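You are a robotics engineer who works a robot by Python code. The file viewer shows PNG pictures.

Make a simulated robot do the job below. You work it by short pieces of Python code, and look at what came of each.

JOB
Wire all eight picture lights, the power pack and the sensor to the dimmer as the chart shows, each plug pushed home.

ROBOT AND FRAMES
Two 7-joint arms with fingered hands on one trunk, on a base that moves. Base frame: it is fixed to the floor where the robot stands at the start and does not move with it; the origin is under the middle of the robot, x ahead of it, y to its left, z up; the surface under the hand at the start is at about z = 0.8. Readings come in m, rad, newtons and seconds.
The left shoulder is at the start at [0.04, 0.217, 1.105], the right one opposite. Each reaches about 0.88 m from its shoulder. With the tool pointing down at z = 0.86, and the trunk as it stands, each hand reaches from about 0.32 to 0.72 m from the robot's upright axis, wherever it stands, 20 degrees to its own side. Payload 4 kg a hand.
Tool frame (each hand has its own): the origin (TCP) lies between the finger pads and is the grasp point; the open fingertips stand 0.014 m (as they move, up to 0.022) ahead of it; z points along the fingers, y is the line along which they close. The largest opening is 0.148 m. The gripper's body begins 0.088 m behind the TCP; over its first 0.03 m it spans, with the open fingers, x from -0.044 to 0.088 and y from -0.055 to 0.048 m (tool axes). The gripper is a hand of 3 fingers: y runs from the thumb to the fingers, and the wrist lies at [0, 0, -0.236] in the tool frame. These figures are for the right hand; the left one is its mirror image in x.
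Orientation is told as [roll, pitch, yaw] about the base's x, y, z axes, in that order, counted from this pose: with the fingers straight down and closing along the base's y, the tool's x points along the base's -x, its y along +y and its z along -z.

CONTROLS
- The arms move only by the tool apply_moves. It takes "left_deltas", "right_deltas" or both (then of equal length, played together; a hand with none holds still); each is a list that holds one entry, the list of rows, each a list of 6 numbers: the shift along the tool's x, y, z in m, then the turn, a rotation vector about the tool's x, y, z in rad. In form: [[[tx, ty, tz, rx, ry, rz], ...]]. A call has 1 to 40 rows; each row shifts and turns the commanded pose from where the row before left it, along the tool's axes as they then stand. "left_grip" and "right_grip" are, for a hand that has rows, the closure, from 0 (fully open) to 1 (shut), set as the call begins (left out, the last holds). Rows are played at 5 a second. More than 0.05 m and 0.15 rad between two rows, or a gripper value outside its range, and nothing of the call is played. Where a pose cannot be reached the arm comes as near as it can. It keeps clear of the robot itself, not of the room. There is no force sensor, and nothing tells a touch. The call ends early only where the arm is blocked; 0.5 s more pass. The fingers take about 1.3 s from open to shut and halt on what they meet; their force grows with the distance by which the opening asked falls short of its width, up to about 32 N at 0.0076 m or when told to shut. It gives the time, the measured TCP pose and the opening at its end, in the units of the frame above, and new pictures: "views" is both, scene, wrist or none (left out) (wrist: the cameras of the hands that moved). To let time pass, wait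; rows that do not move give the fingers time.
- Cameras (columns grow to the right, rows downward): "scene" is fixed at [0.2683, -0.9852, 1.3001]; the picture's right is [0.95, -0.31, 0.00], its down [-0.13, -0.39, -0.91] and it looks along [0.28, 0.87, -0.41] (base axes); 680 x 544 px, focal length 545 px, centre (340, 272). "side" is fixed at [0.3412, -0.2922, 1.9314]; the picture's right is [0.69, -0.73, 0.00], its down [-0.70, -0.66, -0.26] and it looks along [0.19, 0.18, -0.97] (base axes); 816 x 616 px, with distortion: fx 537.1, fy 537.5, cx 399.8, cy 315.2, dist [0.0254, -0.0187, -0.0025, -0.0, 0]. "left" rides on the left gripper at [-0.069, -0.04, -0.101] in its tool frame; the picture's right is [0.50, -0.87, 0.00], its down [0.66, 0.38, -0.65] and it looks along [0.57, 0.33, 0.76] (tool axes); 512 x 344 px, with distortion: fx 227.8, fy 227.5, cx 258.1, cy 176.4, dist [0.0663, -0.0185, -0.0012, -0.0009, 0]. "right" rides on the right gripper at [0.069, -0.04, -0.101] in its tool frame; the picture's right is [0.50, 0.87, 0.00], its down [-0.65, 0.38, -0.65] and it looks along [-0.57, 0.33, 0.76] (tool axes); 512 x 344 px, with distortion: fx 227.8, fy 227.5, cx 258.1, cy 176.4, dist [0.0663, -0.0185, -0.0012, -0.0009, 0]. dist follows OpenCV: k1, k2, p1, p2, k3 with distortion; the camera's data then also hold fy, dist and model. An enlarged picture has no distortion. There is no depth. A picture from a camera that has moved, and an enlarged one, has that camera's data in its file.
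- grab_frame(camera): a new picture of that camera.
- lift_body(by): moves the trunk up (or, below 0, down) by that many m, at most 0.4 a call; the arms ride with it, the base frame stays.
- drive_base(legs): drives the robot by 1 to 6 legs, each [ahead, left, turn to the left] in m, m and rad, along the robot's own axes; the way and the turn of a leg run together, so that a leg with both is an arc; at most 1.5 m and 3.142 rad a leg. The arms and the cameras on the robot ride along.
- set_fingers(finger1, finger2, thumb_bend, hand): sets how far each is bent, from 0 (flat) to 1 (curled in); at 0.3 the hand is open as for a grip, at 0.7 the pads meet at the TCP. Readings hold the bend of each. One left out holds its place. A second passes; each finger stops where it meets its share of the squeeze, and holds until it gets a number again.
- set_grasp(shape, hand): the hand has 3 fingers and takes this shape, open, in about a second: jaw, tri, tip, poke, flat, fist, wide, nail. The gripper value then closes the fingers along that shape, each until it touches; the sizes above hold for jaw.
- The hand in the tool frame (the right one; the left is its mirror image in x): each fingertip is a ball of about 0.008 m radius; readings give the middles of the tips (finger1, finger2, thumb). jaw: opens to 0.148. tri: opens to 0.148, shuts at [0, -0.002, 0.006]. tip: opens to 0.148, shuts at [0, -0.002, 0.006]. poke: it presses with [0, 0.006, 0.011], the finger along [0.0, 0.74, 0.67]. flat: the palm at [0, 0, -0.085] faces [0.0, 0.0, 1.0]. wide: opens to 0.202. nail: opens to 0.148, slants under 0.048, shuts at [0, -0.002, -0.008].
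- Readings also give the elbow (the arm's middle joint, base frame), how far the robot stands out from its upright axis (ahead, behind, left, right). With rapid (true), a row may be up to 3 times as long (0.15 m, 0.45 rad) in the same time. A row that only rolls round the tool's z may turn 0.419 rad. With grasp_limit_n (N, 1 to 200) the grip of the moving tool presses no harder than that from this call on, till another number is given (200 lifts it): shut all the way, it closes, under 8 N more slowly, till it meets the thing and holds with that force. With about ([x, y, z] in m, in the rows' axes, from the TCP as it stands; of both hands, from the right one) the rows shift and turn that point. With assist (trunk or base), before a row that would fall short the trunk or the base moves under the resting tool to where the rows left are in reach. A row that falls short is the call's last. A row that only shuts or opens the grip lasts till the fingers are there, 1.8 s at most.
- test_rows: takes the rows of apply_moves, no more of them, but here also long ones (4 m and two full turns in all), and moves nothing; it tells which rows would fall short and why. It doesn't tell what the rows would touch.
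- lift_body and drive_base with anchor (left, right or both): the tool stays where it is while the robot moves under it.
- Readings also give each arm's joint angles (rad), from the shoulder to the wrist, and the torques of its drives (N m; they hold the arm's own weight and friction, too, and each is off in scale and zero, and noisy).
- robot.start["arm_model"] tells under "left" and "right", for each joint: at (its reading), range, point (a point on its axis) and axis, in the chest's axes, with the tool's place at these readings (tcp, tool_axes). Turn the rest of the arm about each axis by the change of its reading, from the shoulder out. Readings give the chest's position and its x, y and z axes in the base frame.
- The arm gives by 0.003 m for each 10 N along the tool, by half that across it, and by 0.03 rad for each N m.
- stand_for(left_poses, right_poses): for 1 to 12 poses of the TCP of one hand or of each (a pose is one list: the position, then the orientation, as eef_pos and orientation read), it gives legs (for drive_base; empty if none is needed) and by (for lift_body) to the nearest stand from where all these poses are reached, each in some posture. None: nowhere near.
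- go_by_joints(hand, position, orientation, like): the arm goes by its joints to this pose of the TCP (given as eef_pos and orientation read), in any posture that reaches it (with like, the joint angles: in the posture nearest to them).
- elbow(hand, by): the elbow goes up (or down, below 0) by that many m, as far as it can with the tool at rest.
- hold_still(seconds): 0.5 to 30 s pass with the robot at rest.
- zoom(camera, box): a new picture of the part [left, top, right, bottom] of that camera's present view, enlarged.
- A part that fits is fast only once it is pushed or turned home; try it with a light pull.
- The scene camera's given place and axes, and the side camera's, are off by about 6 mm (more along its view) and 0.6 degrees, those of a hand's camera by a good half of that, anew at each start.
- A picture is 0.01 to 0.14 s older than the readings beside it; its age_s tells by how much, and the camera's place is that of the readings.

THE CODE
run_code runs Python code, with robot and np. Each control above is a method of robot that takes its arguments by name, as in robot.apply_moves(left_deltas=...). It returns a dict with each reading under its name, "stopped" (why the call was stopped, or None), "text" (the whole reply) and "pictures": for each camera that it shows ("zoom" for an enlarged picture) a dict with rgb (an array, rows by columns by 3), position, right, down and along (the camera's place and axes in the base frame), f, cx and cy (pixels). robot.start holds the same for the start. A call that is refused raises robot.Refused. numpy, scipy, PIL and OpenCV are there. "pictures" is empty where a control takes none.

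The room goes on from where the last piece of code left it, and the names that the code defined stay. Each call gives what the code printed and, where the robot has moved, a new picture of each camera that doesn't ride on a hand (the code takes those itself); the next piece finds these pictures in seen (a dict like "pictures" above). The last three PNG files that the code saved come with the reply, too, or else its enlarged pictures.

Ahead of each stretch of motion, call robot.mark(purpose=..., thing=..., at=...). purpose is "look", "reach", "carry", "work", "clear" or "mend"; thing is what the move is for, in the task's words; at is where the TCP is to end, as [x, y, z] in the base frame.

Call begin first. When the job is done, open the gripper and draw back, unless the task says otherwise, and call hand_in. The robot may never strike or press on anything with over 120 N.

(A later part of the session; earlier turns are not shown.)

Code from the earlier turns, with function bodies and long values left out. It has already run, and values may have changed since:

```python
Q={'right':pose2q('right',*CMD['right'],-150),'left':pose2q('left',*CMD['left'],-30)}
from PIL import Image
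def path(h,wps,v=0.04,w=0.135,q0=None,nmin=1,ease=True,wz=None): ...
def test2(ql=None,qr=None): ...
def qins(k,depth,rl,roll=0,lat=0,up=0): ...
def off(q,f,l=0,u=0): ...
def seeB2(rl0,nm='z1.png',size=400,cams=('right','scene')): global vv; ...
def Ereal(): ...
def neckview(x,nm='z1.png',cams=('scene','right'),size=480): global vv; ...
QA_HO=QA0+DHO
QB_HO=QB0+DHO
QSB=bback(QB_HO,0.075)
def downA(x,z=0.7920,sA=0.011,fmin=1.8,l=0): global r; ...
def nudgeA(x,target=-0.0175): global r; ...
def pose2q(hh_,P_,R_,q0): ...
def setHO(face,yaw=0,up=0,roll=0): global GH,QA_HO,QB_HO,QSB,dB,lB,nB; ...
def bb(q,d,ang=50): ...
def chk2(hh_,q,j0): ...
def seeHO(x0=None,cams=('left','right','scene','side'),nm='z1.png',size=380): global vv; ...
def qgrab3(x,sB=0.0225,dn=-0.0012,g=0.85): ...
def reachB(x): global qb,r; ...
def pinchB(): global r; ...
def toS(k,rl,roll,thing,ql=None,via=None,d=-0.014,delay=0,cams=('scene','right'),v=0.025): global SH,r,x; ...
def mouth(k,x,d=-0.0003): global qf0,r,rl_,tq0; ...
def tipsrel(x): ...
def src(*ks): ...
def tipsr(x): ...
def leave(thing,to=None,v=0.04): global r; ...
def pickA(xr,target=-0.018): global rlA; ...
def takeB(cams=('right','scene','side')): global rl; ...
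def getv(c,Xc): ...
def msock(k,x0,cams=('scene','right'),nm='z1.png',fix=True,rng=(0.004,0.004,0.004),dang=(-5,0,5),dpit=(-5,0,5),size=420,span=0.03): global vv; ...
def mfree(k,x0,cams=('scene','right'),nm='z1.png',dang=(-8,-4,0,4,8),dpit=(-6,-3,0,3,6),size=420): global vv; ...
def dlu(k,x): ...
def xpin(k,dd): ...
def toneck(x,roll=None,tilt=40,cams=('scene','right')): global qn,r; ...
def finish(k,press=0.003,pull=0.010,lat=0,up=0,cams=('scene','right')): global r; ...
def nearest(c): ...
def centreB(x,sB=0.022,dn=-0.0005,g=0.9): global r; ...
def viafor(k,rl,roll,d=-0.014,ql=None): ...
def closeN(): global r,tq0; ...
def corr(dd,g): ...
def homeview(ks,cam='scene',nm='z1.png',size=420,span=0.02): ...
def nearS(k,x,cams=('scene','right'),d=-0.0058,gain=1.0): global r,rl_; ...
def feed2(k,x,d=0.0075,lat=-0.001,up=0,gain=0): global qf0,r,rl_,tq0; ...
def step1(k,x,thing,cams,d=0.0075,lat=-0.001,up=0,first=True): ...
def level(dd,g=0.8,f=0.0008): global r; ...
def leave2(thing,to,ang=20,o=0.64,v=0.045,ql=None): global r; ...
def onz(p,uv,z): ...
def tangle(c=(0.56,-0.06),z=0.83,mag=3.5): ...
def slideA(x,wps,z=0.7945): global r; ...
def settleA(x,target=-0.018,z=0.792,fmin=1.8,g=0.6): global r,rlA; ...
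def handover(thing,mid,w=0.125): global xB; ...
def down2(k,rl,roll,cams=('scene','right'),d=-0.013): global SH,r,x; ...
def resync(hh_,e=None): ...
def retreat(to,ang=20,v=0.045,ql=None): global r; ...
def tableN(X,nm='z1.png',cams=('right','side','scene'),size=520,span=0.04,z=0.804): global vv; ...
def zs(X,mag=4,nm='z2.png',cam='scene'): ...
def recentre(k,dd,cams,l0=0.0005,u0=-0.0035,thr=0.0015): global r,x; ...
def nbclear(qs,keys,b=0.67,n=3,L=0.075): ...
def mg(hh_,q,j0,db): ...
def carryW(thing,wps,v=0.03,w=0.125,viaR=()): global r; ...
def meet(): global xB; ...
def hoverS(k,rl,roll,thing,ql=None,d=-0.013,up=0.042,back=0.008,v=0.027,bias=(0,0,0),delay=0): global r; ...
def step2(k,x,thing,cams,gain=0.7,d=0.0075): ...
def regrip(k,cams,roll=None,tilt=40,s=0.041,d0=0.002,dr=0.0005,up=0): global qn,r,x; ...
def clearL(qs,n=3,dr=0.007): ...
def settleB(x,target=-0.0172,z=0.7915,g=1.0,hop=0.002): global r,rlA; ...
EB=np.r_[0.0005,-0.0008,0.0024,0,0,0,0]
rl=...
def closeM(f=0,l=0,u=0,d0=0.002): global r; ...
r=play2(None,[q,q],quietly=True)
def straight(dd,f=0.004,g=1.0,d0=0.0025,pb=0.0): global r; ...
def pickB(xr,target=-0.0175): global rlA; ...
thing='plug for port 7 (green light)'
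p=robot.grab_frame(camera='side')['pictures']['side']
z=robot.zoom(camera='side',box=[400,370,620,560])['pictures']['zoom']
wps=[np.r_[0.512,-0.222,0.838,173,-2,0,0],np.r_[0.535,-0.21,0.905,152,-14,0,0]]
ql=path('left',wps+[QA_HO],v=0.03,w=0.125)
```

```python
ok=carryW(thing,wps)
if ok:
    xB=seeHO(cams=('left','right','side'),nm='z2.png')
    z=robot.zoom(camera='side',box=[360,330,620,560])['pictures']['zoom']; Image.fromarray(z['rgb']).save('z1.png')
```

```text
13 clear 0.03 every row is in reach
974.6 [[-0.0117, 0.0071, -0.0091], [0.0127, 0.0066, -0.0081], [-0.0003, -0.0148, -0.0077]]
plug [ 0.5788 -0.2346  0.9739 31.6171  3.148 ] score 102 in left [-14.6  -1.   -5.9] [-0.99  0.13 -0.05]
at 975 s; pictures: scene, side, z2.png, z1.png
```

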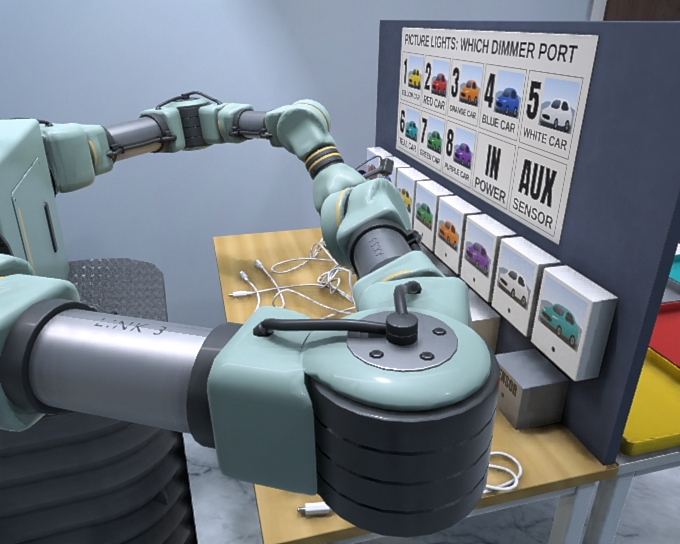

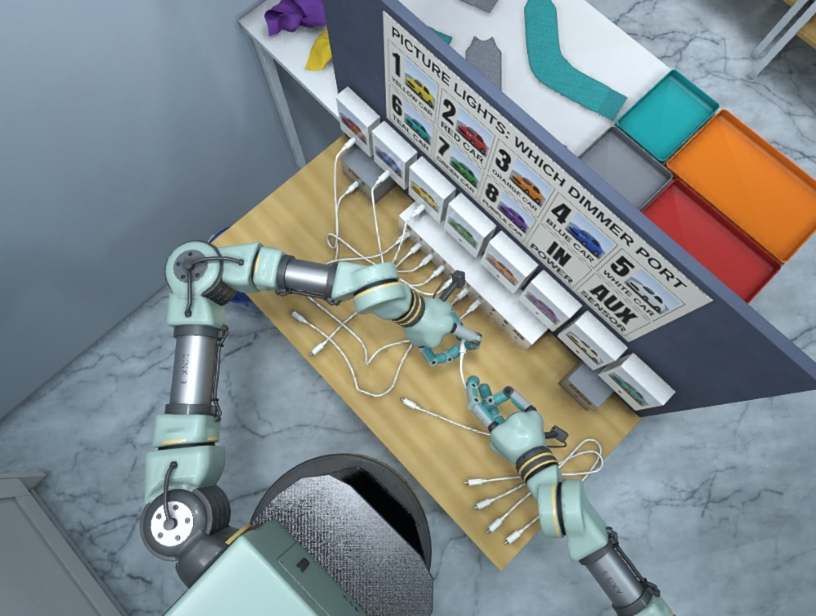

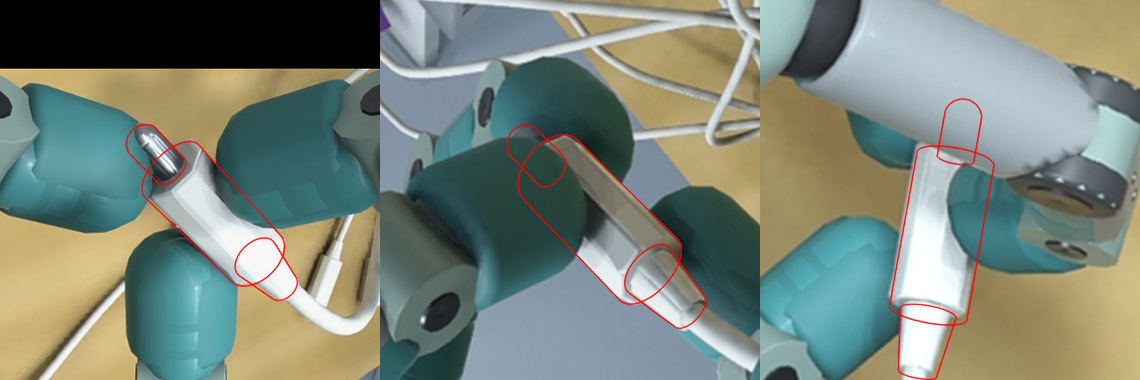

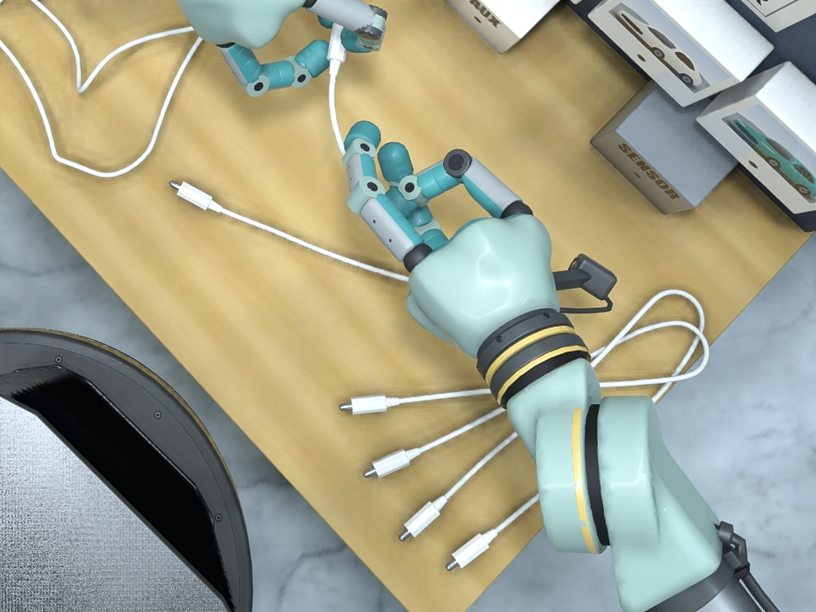

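```python
ok=meet(); print(ok)
```

```text
plug [ 0.5788 -0.2346  0.9739 31.6087  3.1512] score 102 in left [-14.6  -1.   -5.9] [-0.99  0.13 -0.05]
[(('frT', 'fT-1'), np.float64(0.6)), (('fr0', 'fT-1'), np.float64(2.1)), (('frT', 'fT1'), np.float64(3.0)), (('fr0', 'fT1'), np.float64(4.5))]
[  0.554  -0.249   0.975 386.753  42.227  53.969 180.   ] every row is in reach
plug [ 0.5789 -0.2345  0.9742 30.5324  3.1234] score 81 in left [-14.8  -1.4  -5.9] [-0.99  0.11 -0.04]
pinch point: sB, n, lateral mm [19.5 -2.1 -1.4]
True
at 976 s; pictures: scene, side, z2.png, z1.png
```

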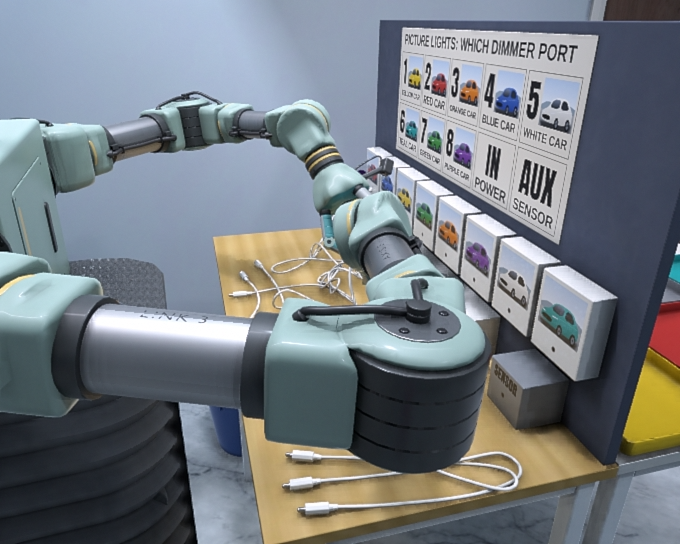

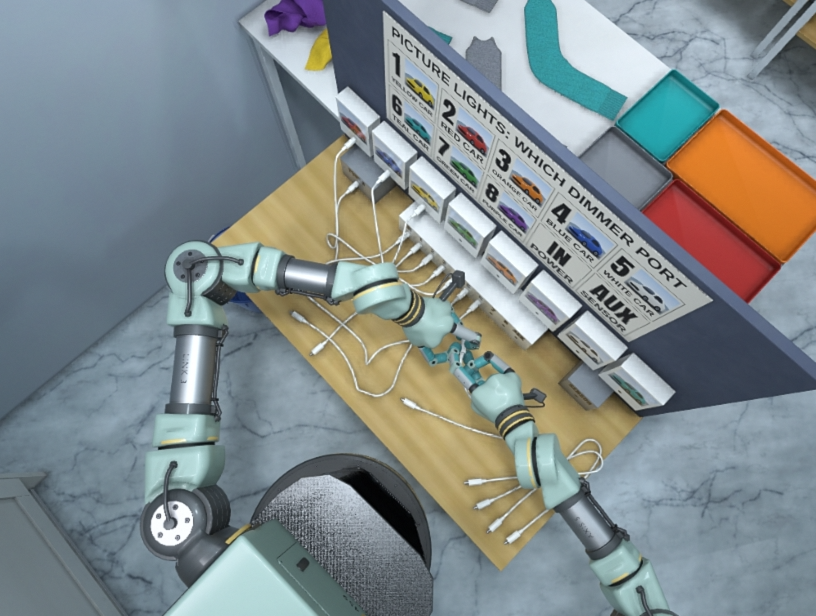

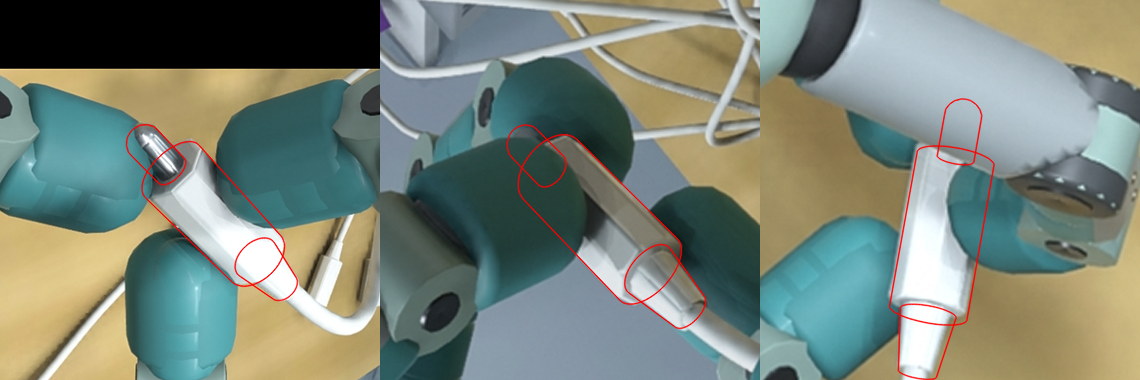

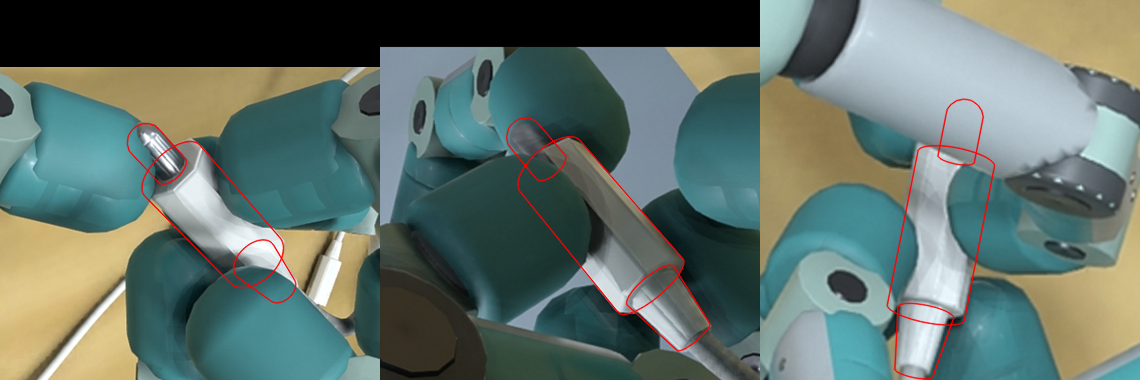

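```python
ok=centreB(xB); print(ok)
if ok: print(takeB(cams=('right','side')))
```

```text
pinch point: sB, n, lateral mm [19.5 -2.1 -1.4]
pinch point: sB, n, lateral mm [20.1 -1.5 -2.3]
True
[0.67, 0.64, 1.0] [[0.0099, 0.0052, 0.0086], [-0.0139, 0.0067, 0.0101]] sep 0.0238
981.6 [[0.0077, 0.0009, 0.0069], [-0.0152, 0.0068, 0.0105]]
score 83 49 in pinch [ -5.4 -14.9  29.5] [-0.091 -0.678  0.729] tilt 47.1
s 21.2 n 0.5
True
at 982 s; pictures: scene, side, z1.png
```

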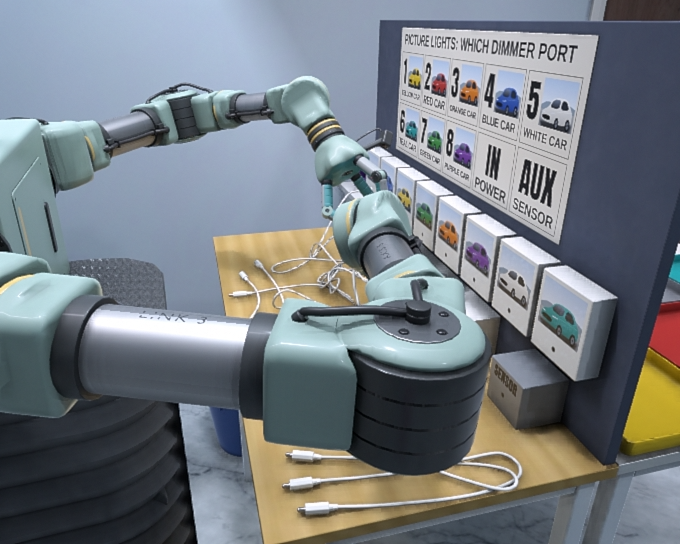

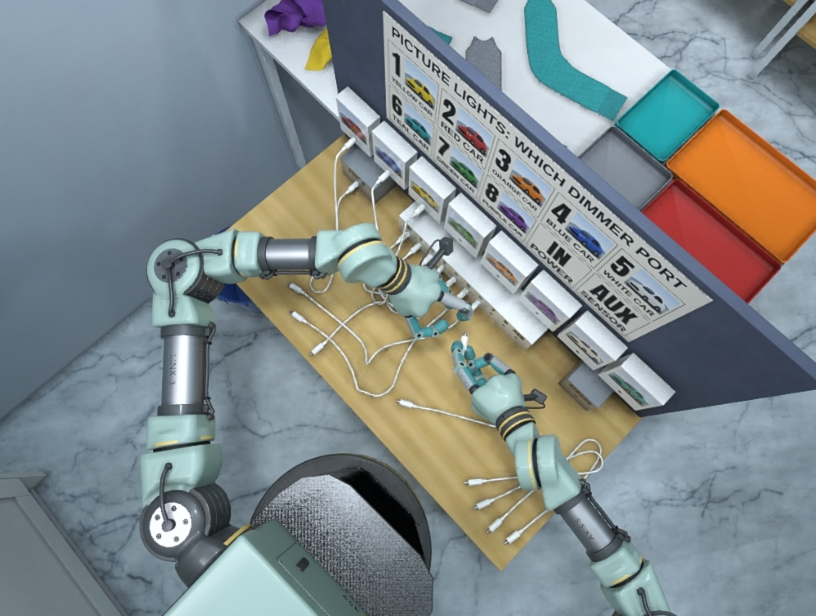

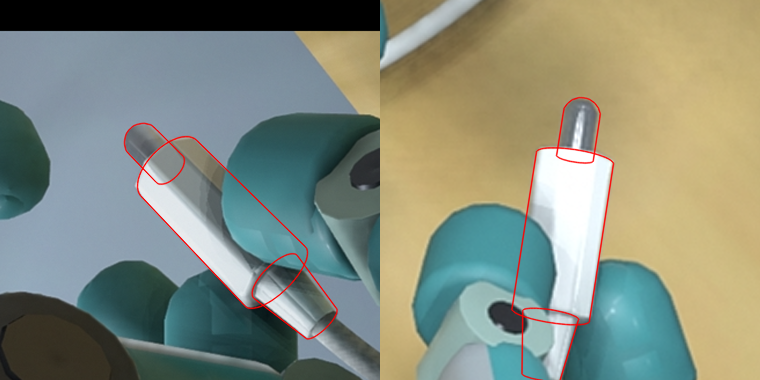

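```python
k='7'; ql=path('left',[np.r_[0.44,-0.04,1.0,175,0,0,0]],v=0.04,w=0.14)
ok=hoverS(k,rl,15,thing,ql=ql,delay=2); print(ok)
```

```text
clear [('f20', 'dimmer', 53), ('f10', 'table', 56)]
13 hands 0.03
984.9 [[0.0068, 0.0011, 0.0065], [-0.0143, 0.0085, 0.0117]] [1.726, -0.051, -1.974, 1.576, -2.717, 1.459, 1.752]
True
at 985 s; pictures: scene, side
```

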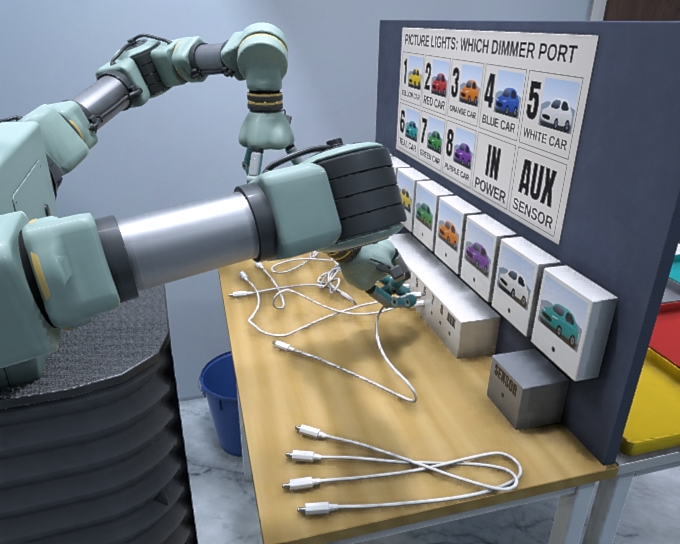

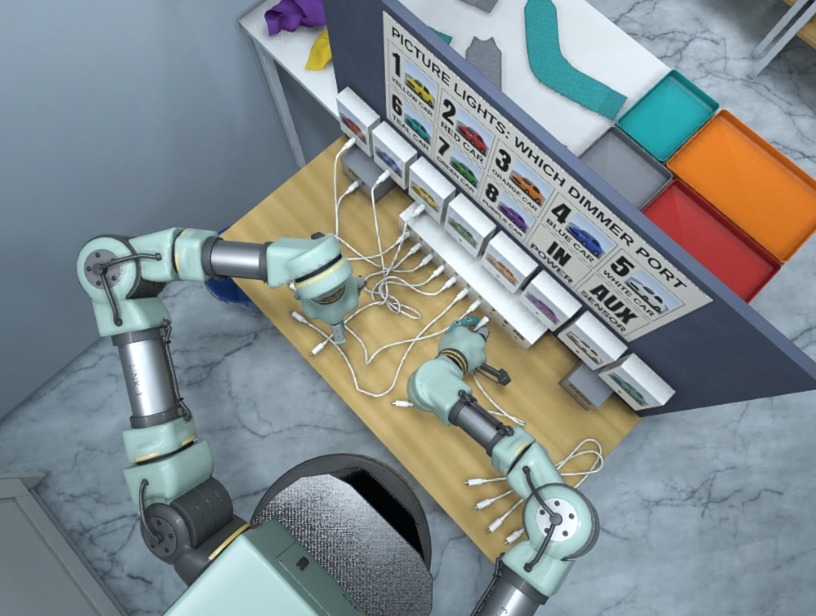

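```python
rl=seeB2(rl,nm='z2.png',cams=('right','scene','side'))
CAMS=('scene','right','side')
pre=qins(k,-0.013,rl,15)-EB; print(pre.round(3), test2(None,[pre,off(pre,0.022)])[:200])
```

```text
in pinch [ -7.3 -14.1  29.4] [-0.127 -0.638  0.759] tilt 50.0 axis at tips [-3.8  3.1  8.9]
[  0.64   -0.231   0.826 349.421  47.99   15.    180.   ] every row is in reach
at 985 s; pictures: scene, side, z2.png
```

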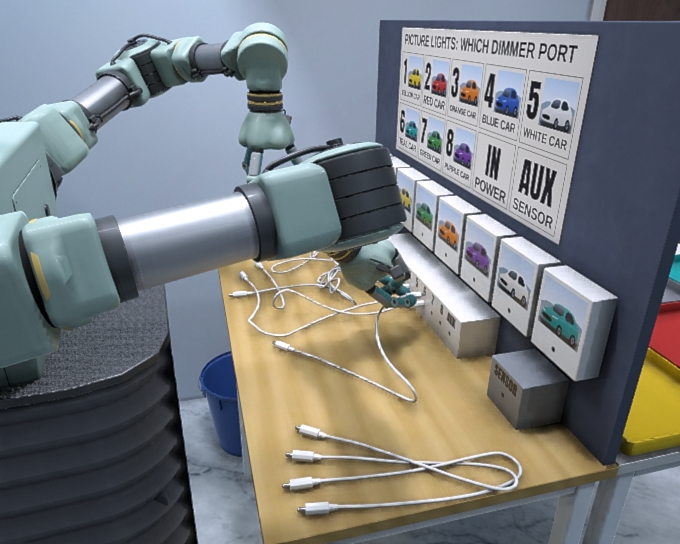

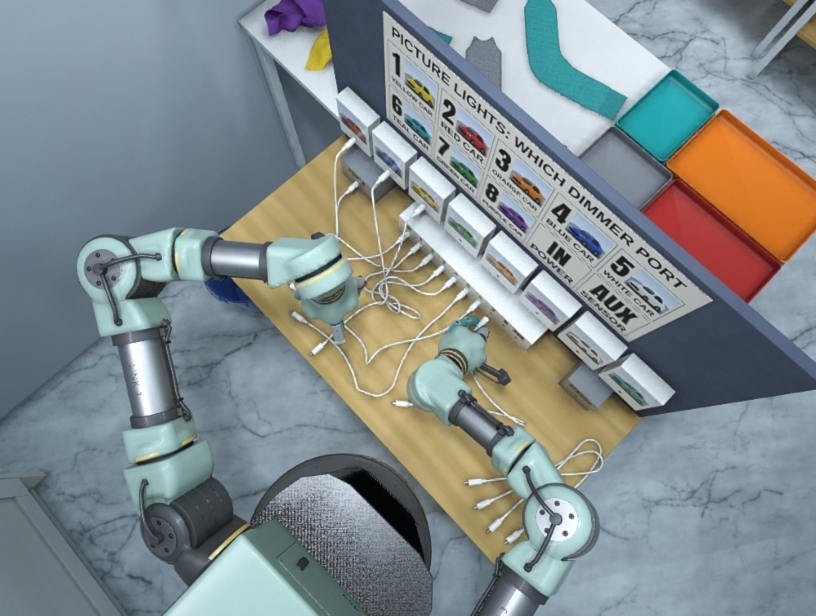

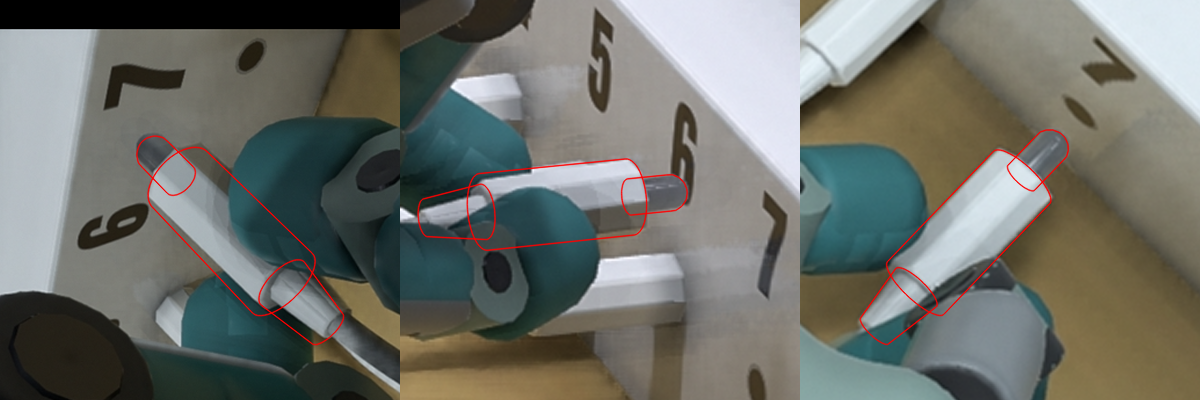

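```python
print(nbclear([pre+np.r_[EB[:3],0,0,0,0] if len(EB)==3 else pre+EB, off(pre+EB,0.018)],['6']))
x=down2(k,rl,15,cams=CAMS)
```

```text
neigh [(('f20', '6'), -1), (('f21', '6'), 0), (('fT-1', '6'), 13)]
-0.0017532688854655053
[[0.0068, 0.0011, 0.0065], [-0.0143, 0.0085, 0.0117]]
scene shift [ 0.2 -0.1 -0.2] ; right shift [ 0.1 -0.8 -0.8] ; side shift [ 0.1 -0.2 -0. ] ; ball (depth,left,up) [-12.4  -1.3  -1.1] yaw err 1.0 pitch -0.5
at 987 s; pictures: scene, side, z1.png
```

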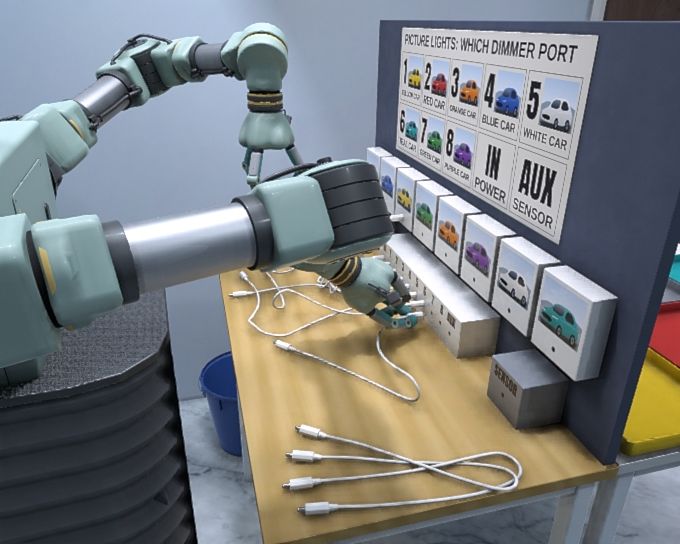

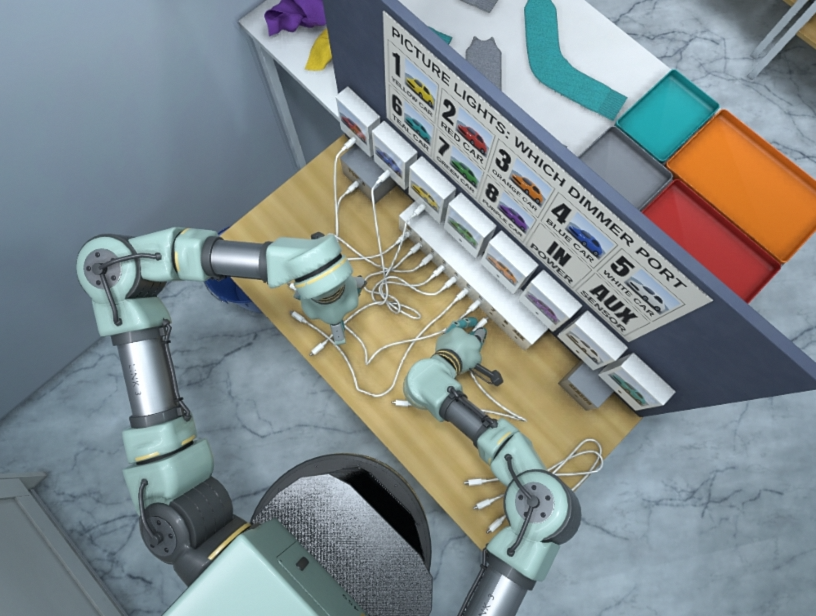

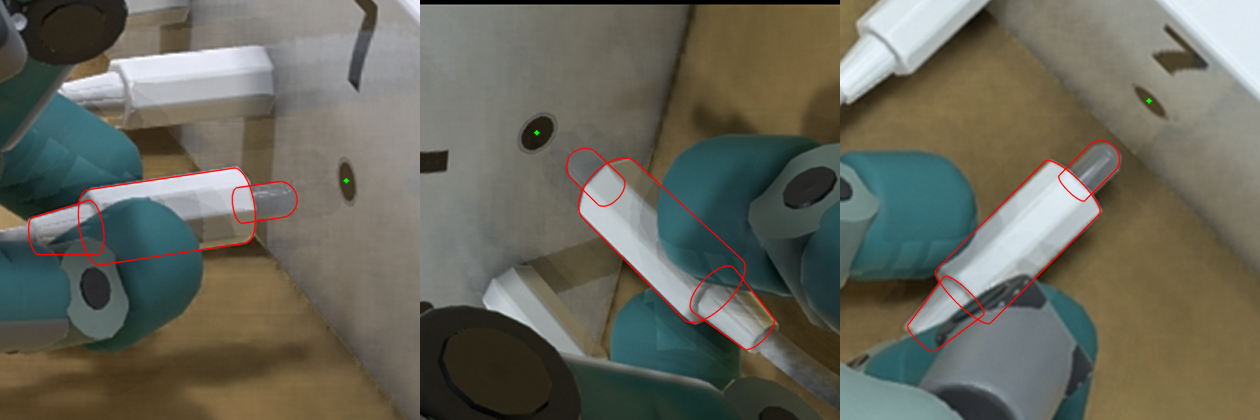

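```python
x,dd=step2(k,x,thing,CAMS,d=0.007); print(dd)
```

```text
scene shift [ 0.2 -0.1 -0.2] ; right shift [ 0.1 -0.7 -0.7] ; side shift [ 0.1 -0.3 -0. ] ; ball (depth,left,up) [-6.5 -0.3  0.2] yaw err -1.2 pitch -1.5
[1.667, -0.131, -2.077, 1.456, -2.758, 1.422, 1.857]
[[0.0068, 0.0016, 0.0063], [-0.0146, 0.0103, 0.0107]] F [ 7.  -0.8  0.5]
depth 1.7 mm (home 6.8) yaw err 2.0 pitch -3.4
(np.float64(0.0016762825398730708), np.float64(1.9758603171765314), np.float64(-3.4046614135743636))
at 989 s; pictures: scene, side, z2.png, z1.png
```

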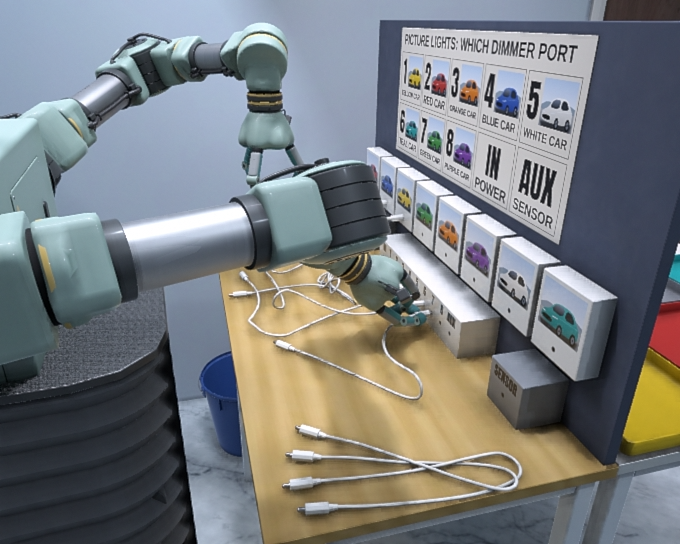

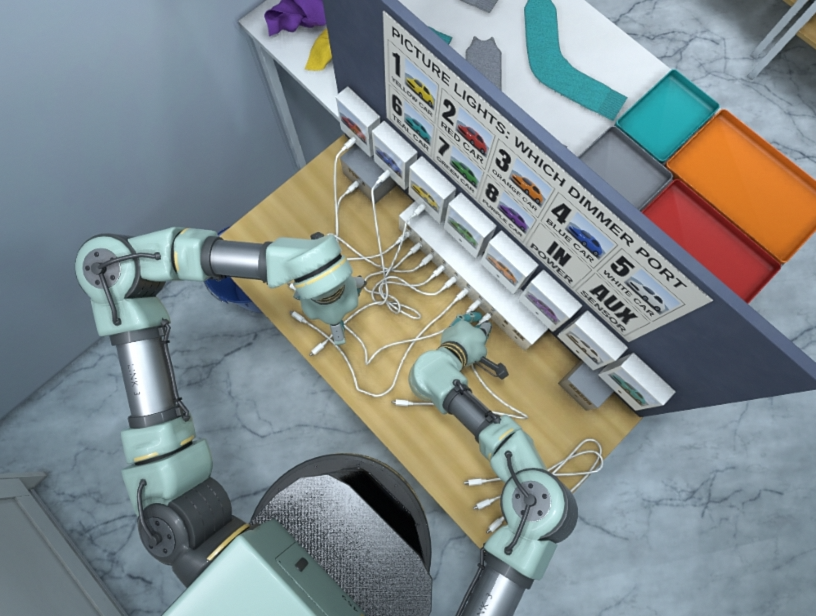

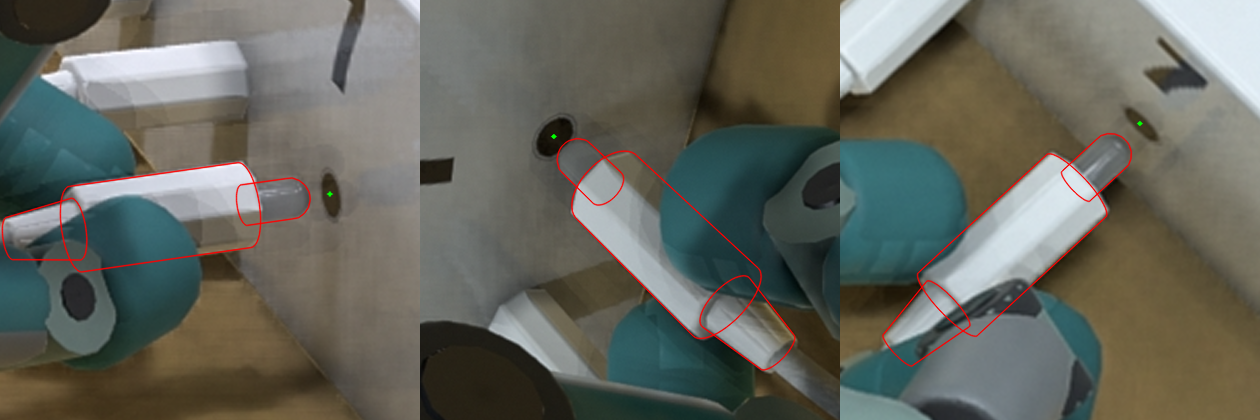

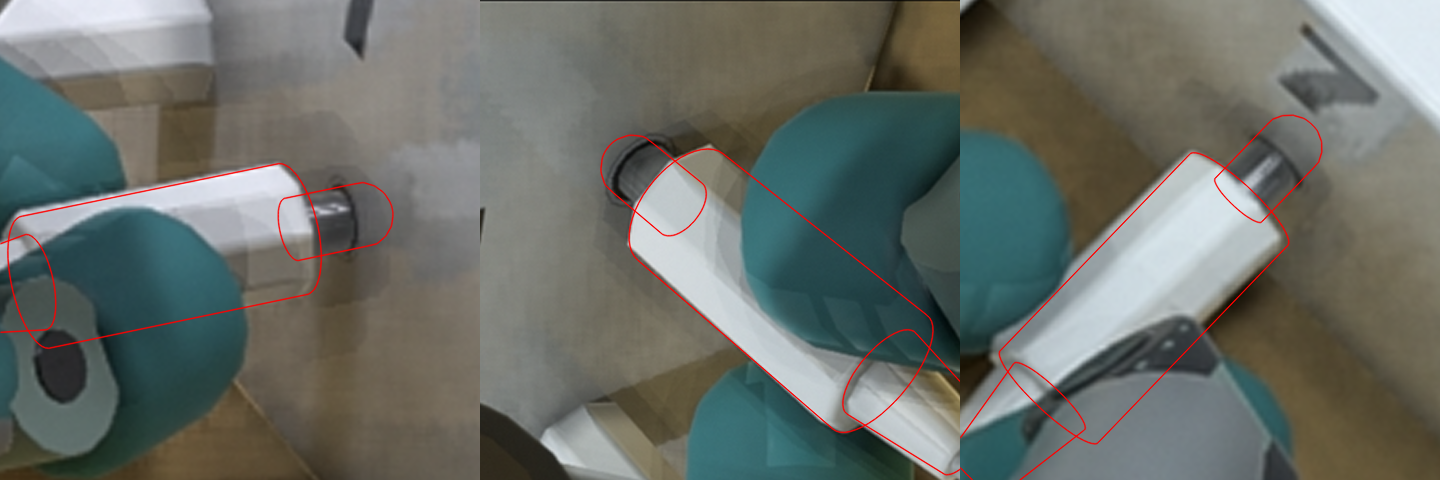

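```python
dd=regrip(k,CAMS,roll=15,tilt=38,s=0.039,up=0.0016); print(dd)
```

```text
depth 2.1 mm (home 6.8) yaw err -2.6 pitch -5.6
clear [('f10', 'table', 15), ('thumbk', 'dimmer', 16)]
depth 1.9 mm (home 6.8) yaw err -1.0 pitch -3.9
tips in plug frame (s from face, left, up) [[37.5, -14.9, -7.7], [44.4, 22.8, -1.8], [77.4, -4.7, 21.9]]
err [ 1.9 -2.8  1.5]
(np.float64(0.0018586216565462082), np.float64(-1.046343632788931), np.float64(-3.9143654187722823))
at 992 s; pictures: scene, side, z2.png, z1.png
```

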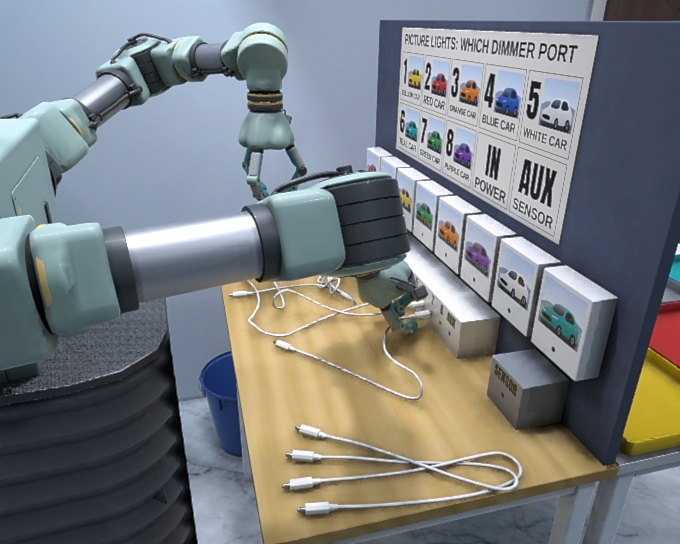

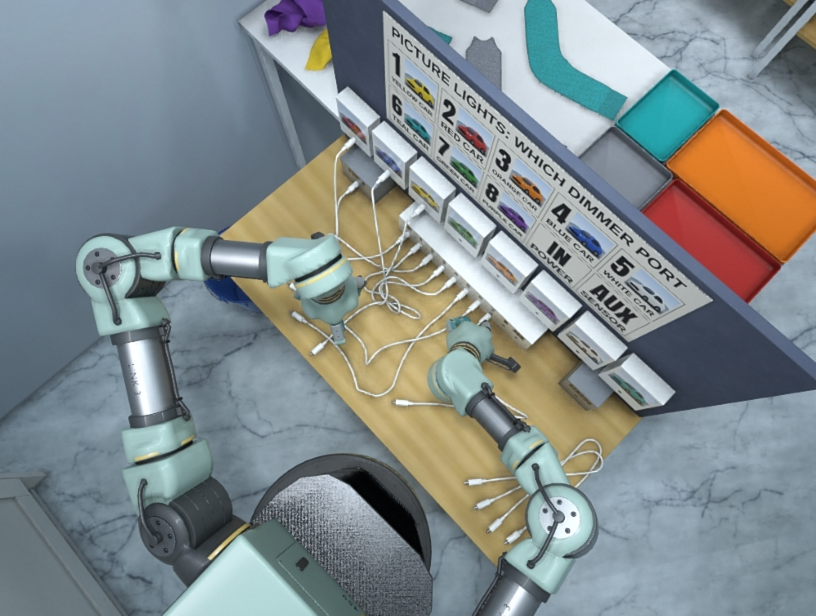

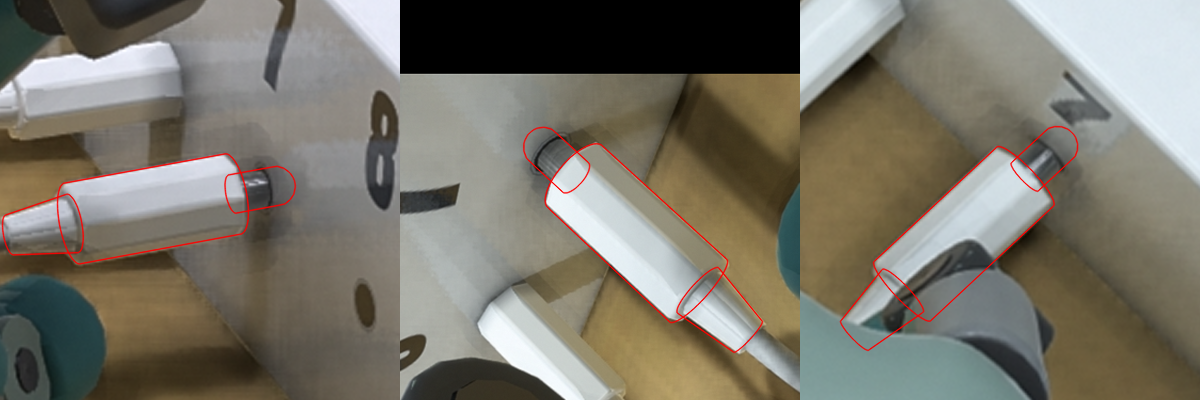

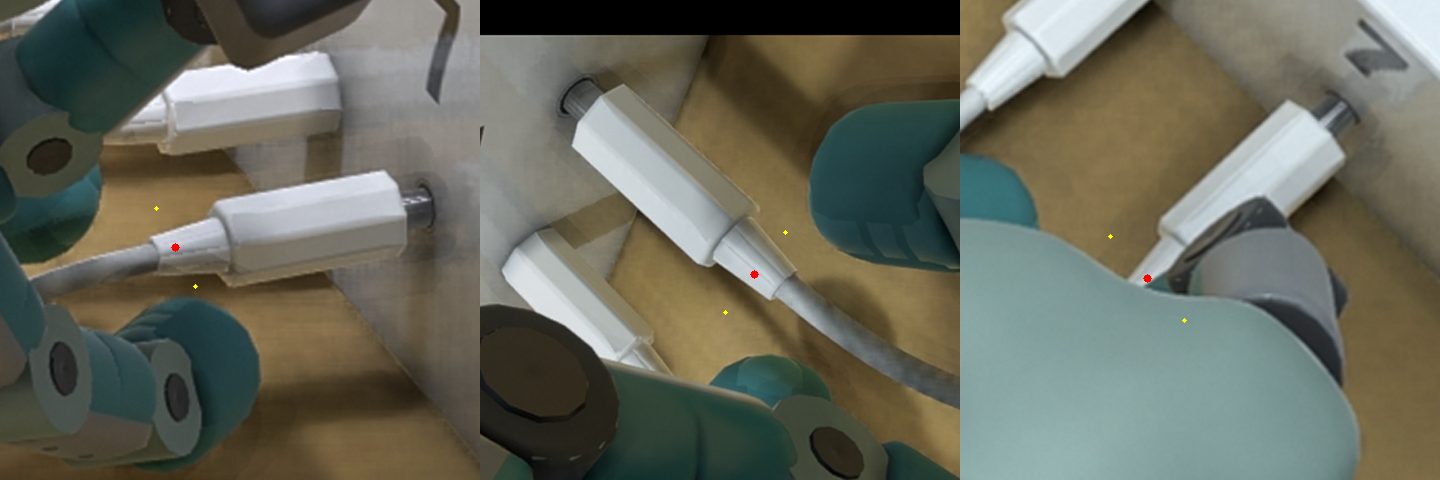

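```python
dd=closeM(); print(dd)
```

```text
[[0.0086, 0.0015, 0.0072], [-0.0077, 0.0031, 0.0073]] [ 6.1  0.3 -1.8]
sep 0.0163
depth 2.0 mm (home 6.8) yaw err 2.6 pitch 0.9
(np.float64(0.0019503628073678889), np.float64(2.6255231619921595), np.float64(0.9143929755880054))
at 994 s; pictures: scene, side, z1.png
```

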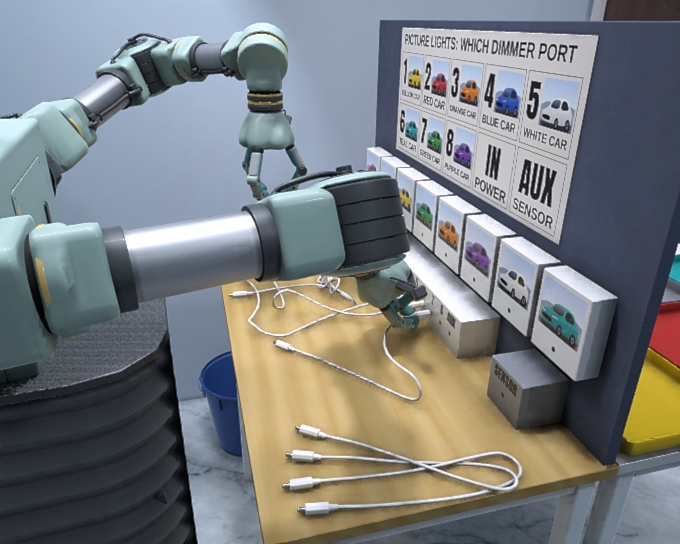

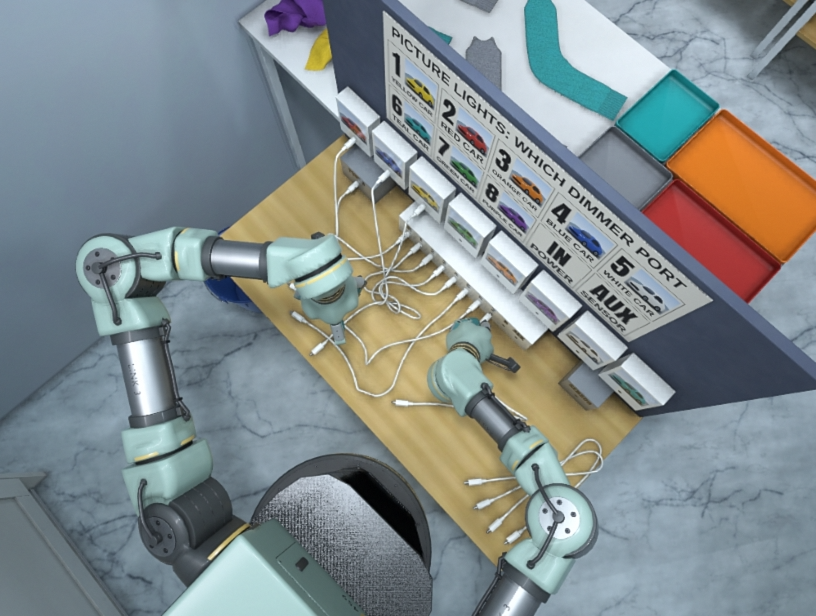

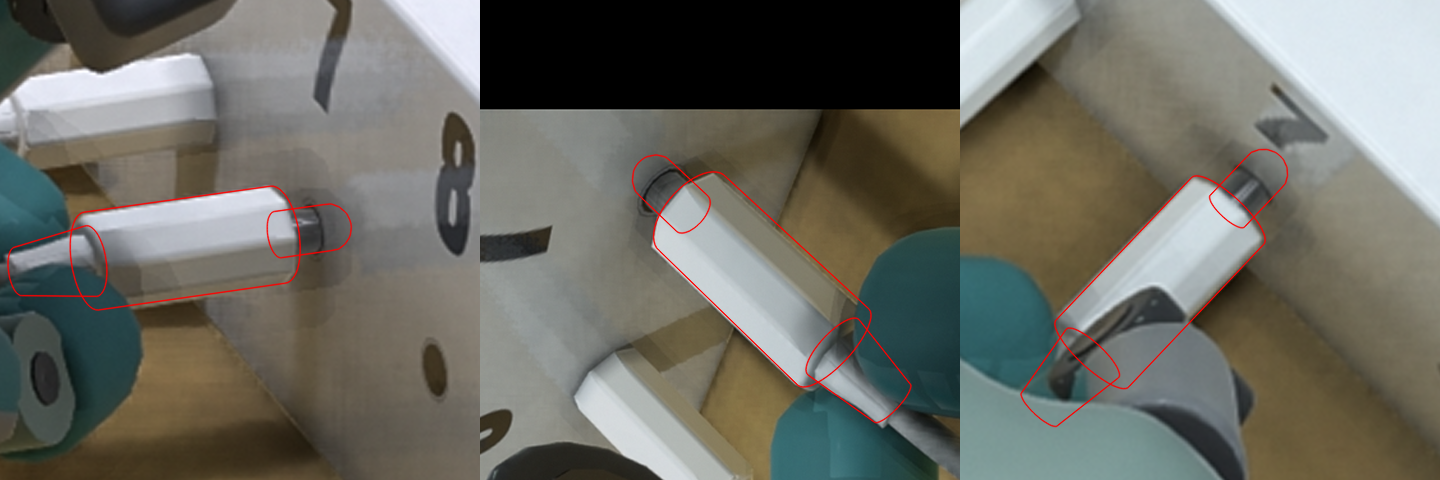

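```python
x=xpin(k,dd); tipsrel(x); neckview(x,cams=CAMS); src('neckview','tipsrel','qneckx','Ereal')
```

```text
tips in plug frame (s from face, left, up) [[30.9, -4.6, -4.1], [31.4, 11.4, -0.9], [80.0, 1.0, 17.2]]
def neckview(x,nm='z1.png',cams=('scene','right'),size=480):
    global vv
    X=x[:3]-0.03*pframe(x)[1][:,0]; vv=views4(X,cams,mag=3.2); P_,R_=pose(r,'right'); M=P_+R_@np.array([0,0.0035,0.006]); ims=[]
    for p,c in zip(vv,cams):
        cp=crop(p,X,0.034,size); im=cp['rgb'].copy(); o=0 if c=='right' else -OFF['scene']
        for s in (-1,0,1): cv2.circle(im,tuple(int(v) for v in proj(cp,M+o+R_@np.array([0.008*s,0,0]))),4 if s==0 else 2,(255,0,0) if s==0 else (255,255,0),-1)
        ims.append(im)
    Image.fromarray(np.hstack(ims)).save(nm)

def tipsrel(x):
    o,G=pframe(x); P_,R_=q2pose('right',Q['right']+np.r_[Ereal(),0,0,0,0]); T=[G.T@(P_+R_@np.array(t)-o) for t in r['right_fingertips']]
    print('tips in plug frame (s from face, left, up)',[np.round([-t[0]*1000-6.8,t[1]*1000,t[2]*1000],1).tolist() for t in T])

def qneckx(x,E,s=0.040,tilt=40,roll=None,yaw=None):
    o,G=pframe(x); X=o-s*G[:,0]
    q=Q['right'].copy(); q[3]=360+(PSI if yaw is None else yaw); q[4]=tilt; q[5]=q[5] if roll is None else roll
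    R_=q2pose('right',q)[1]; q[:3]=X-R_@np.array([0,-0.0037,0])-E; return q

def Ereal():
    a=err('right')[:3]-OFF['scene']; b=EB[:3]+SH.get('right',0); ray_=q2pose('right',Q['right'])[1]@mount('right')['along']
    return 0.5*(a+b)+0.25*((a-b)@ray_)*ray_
at 994 s; pictures: z1.png
```

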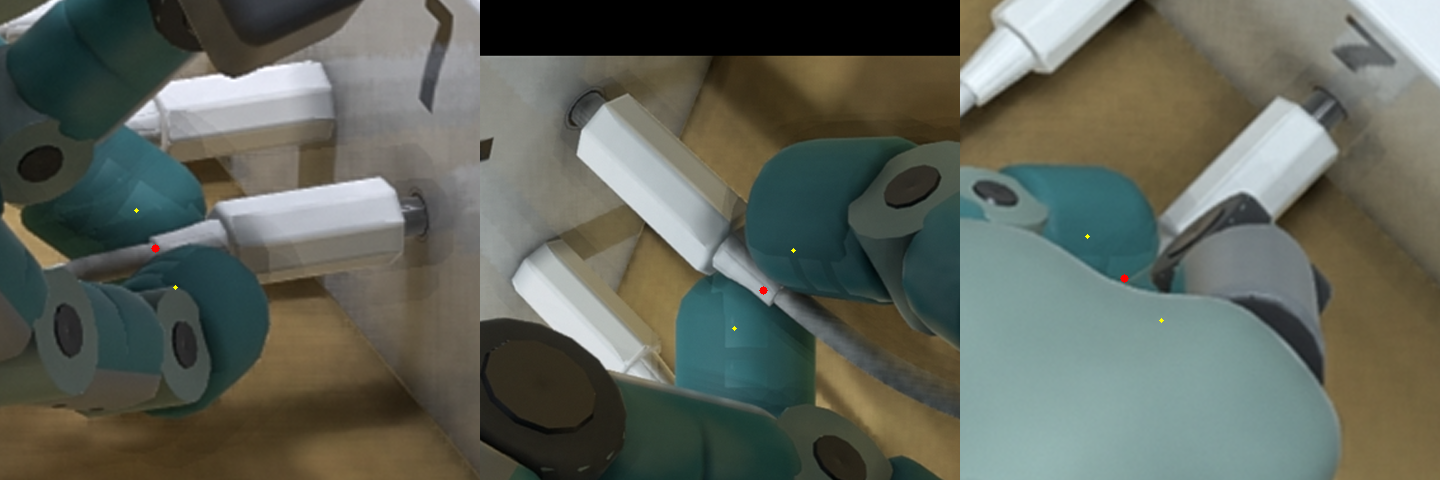

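```python
dd=straight(dd,f=0.004,g=0.9,pb=1.2); t=np.array(r['right_fingertips'][:2]); print(dd,t[0,0]-t[1,0])
```

```text
[[0.0121, 0.0045, 0.0065], [-0.0056, 0.0057, 0.0065]] F [ 8.6 -0.   0. ]
depth 2.1 mm (home 6.8) yaw err 0.2 pitch -3.1
(np.float64(0.0021318539596268207), np.float64(0.18471300223281248), np.float64(-3.1400134985521144)) 0.0177
at 995 s; pictures: scene, side, z1.png
```

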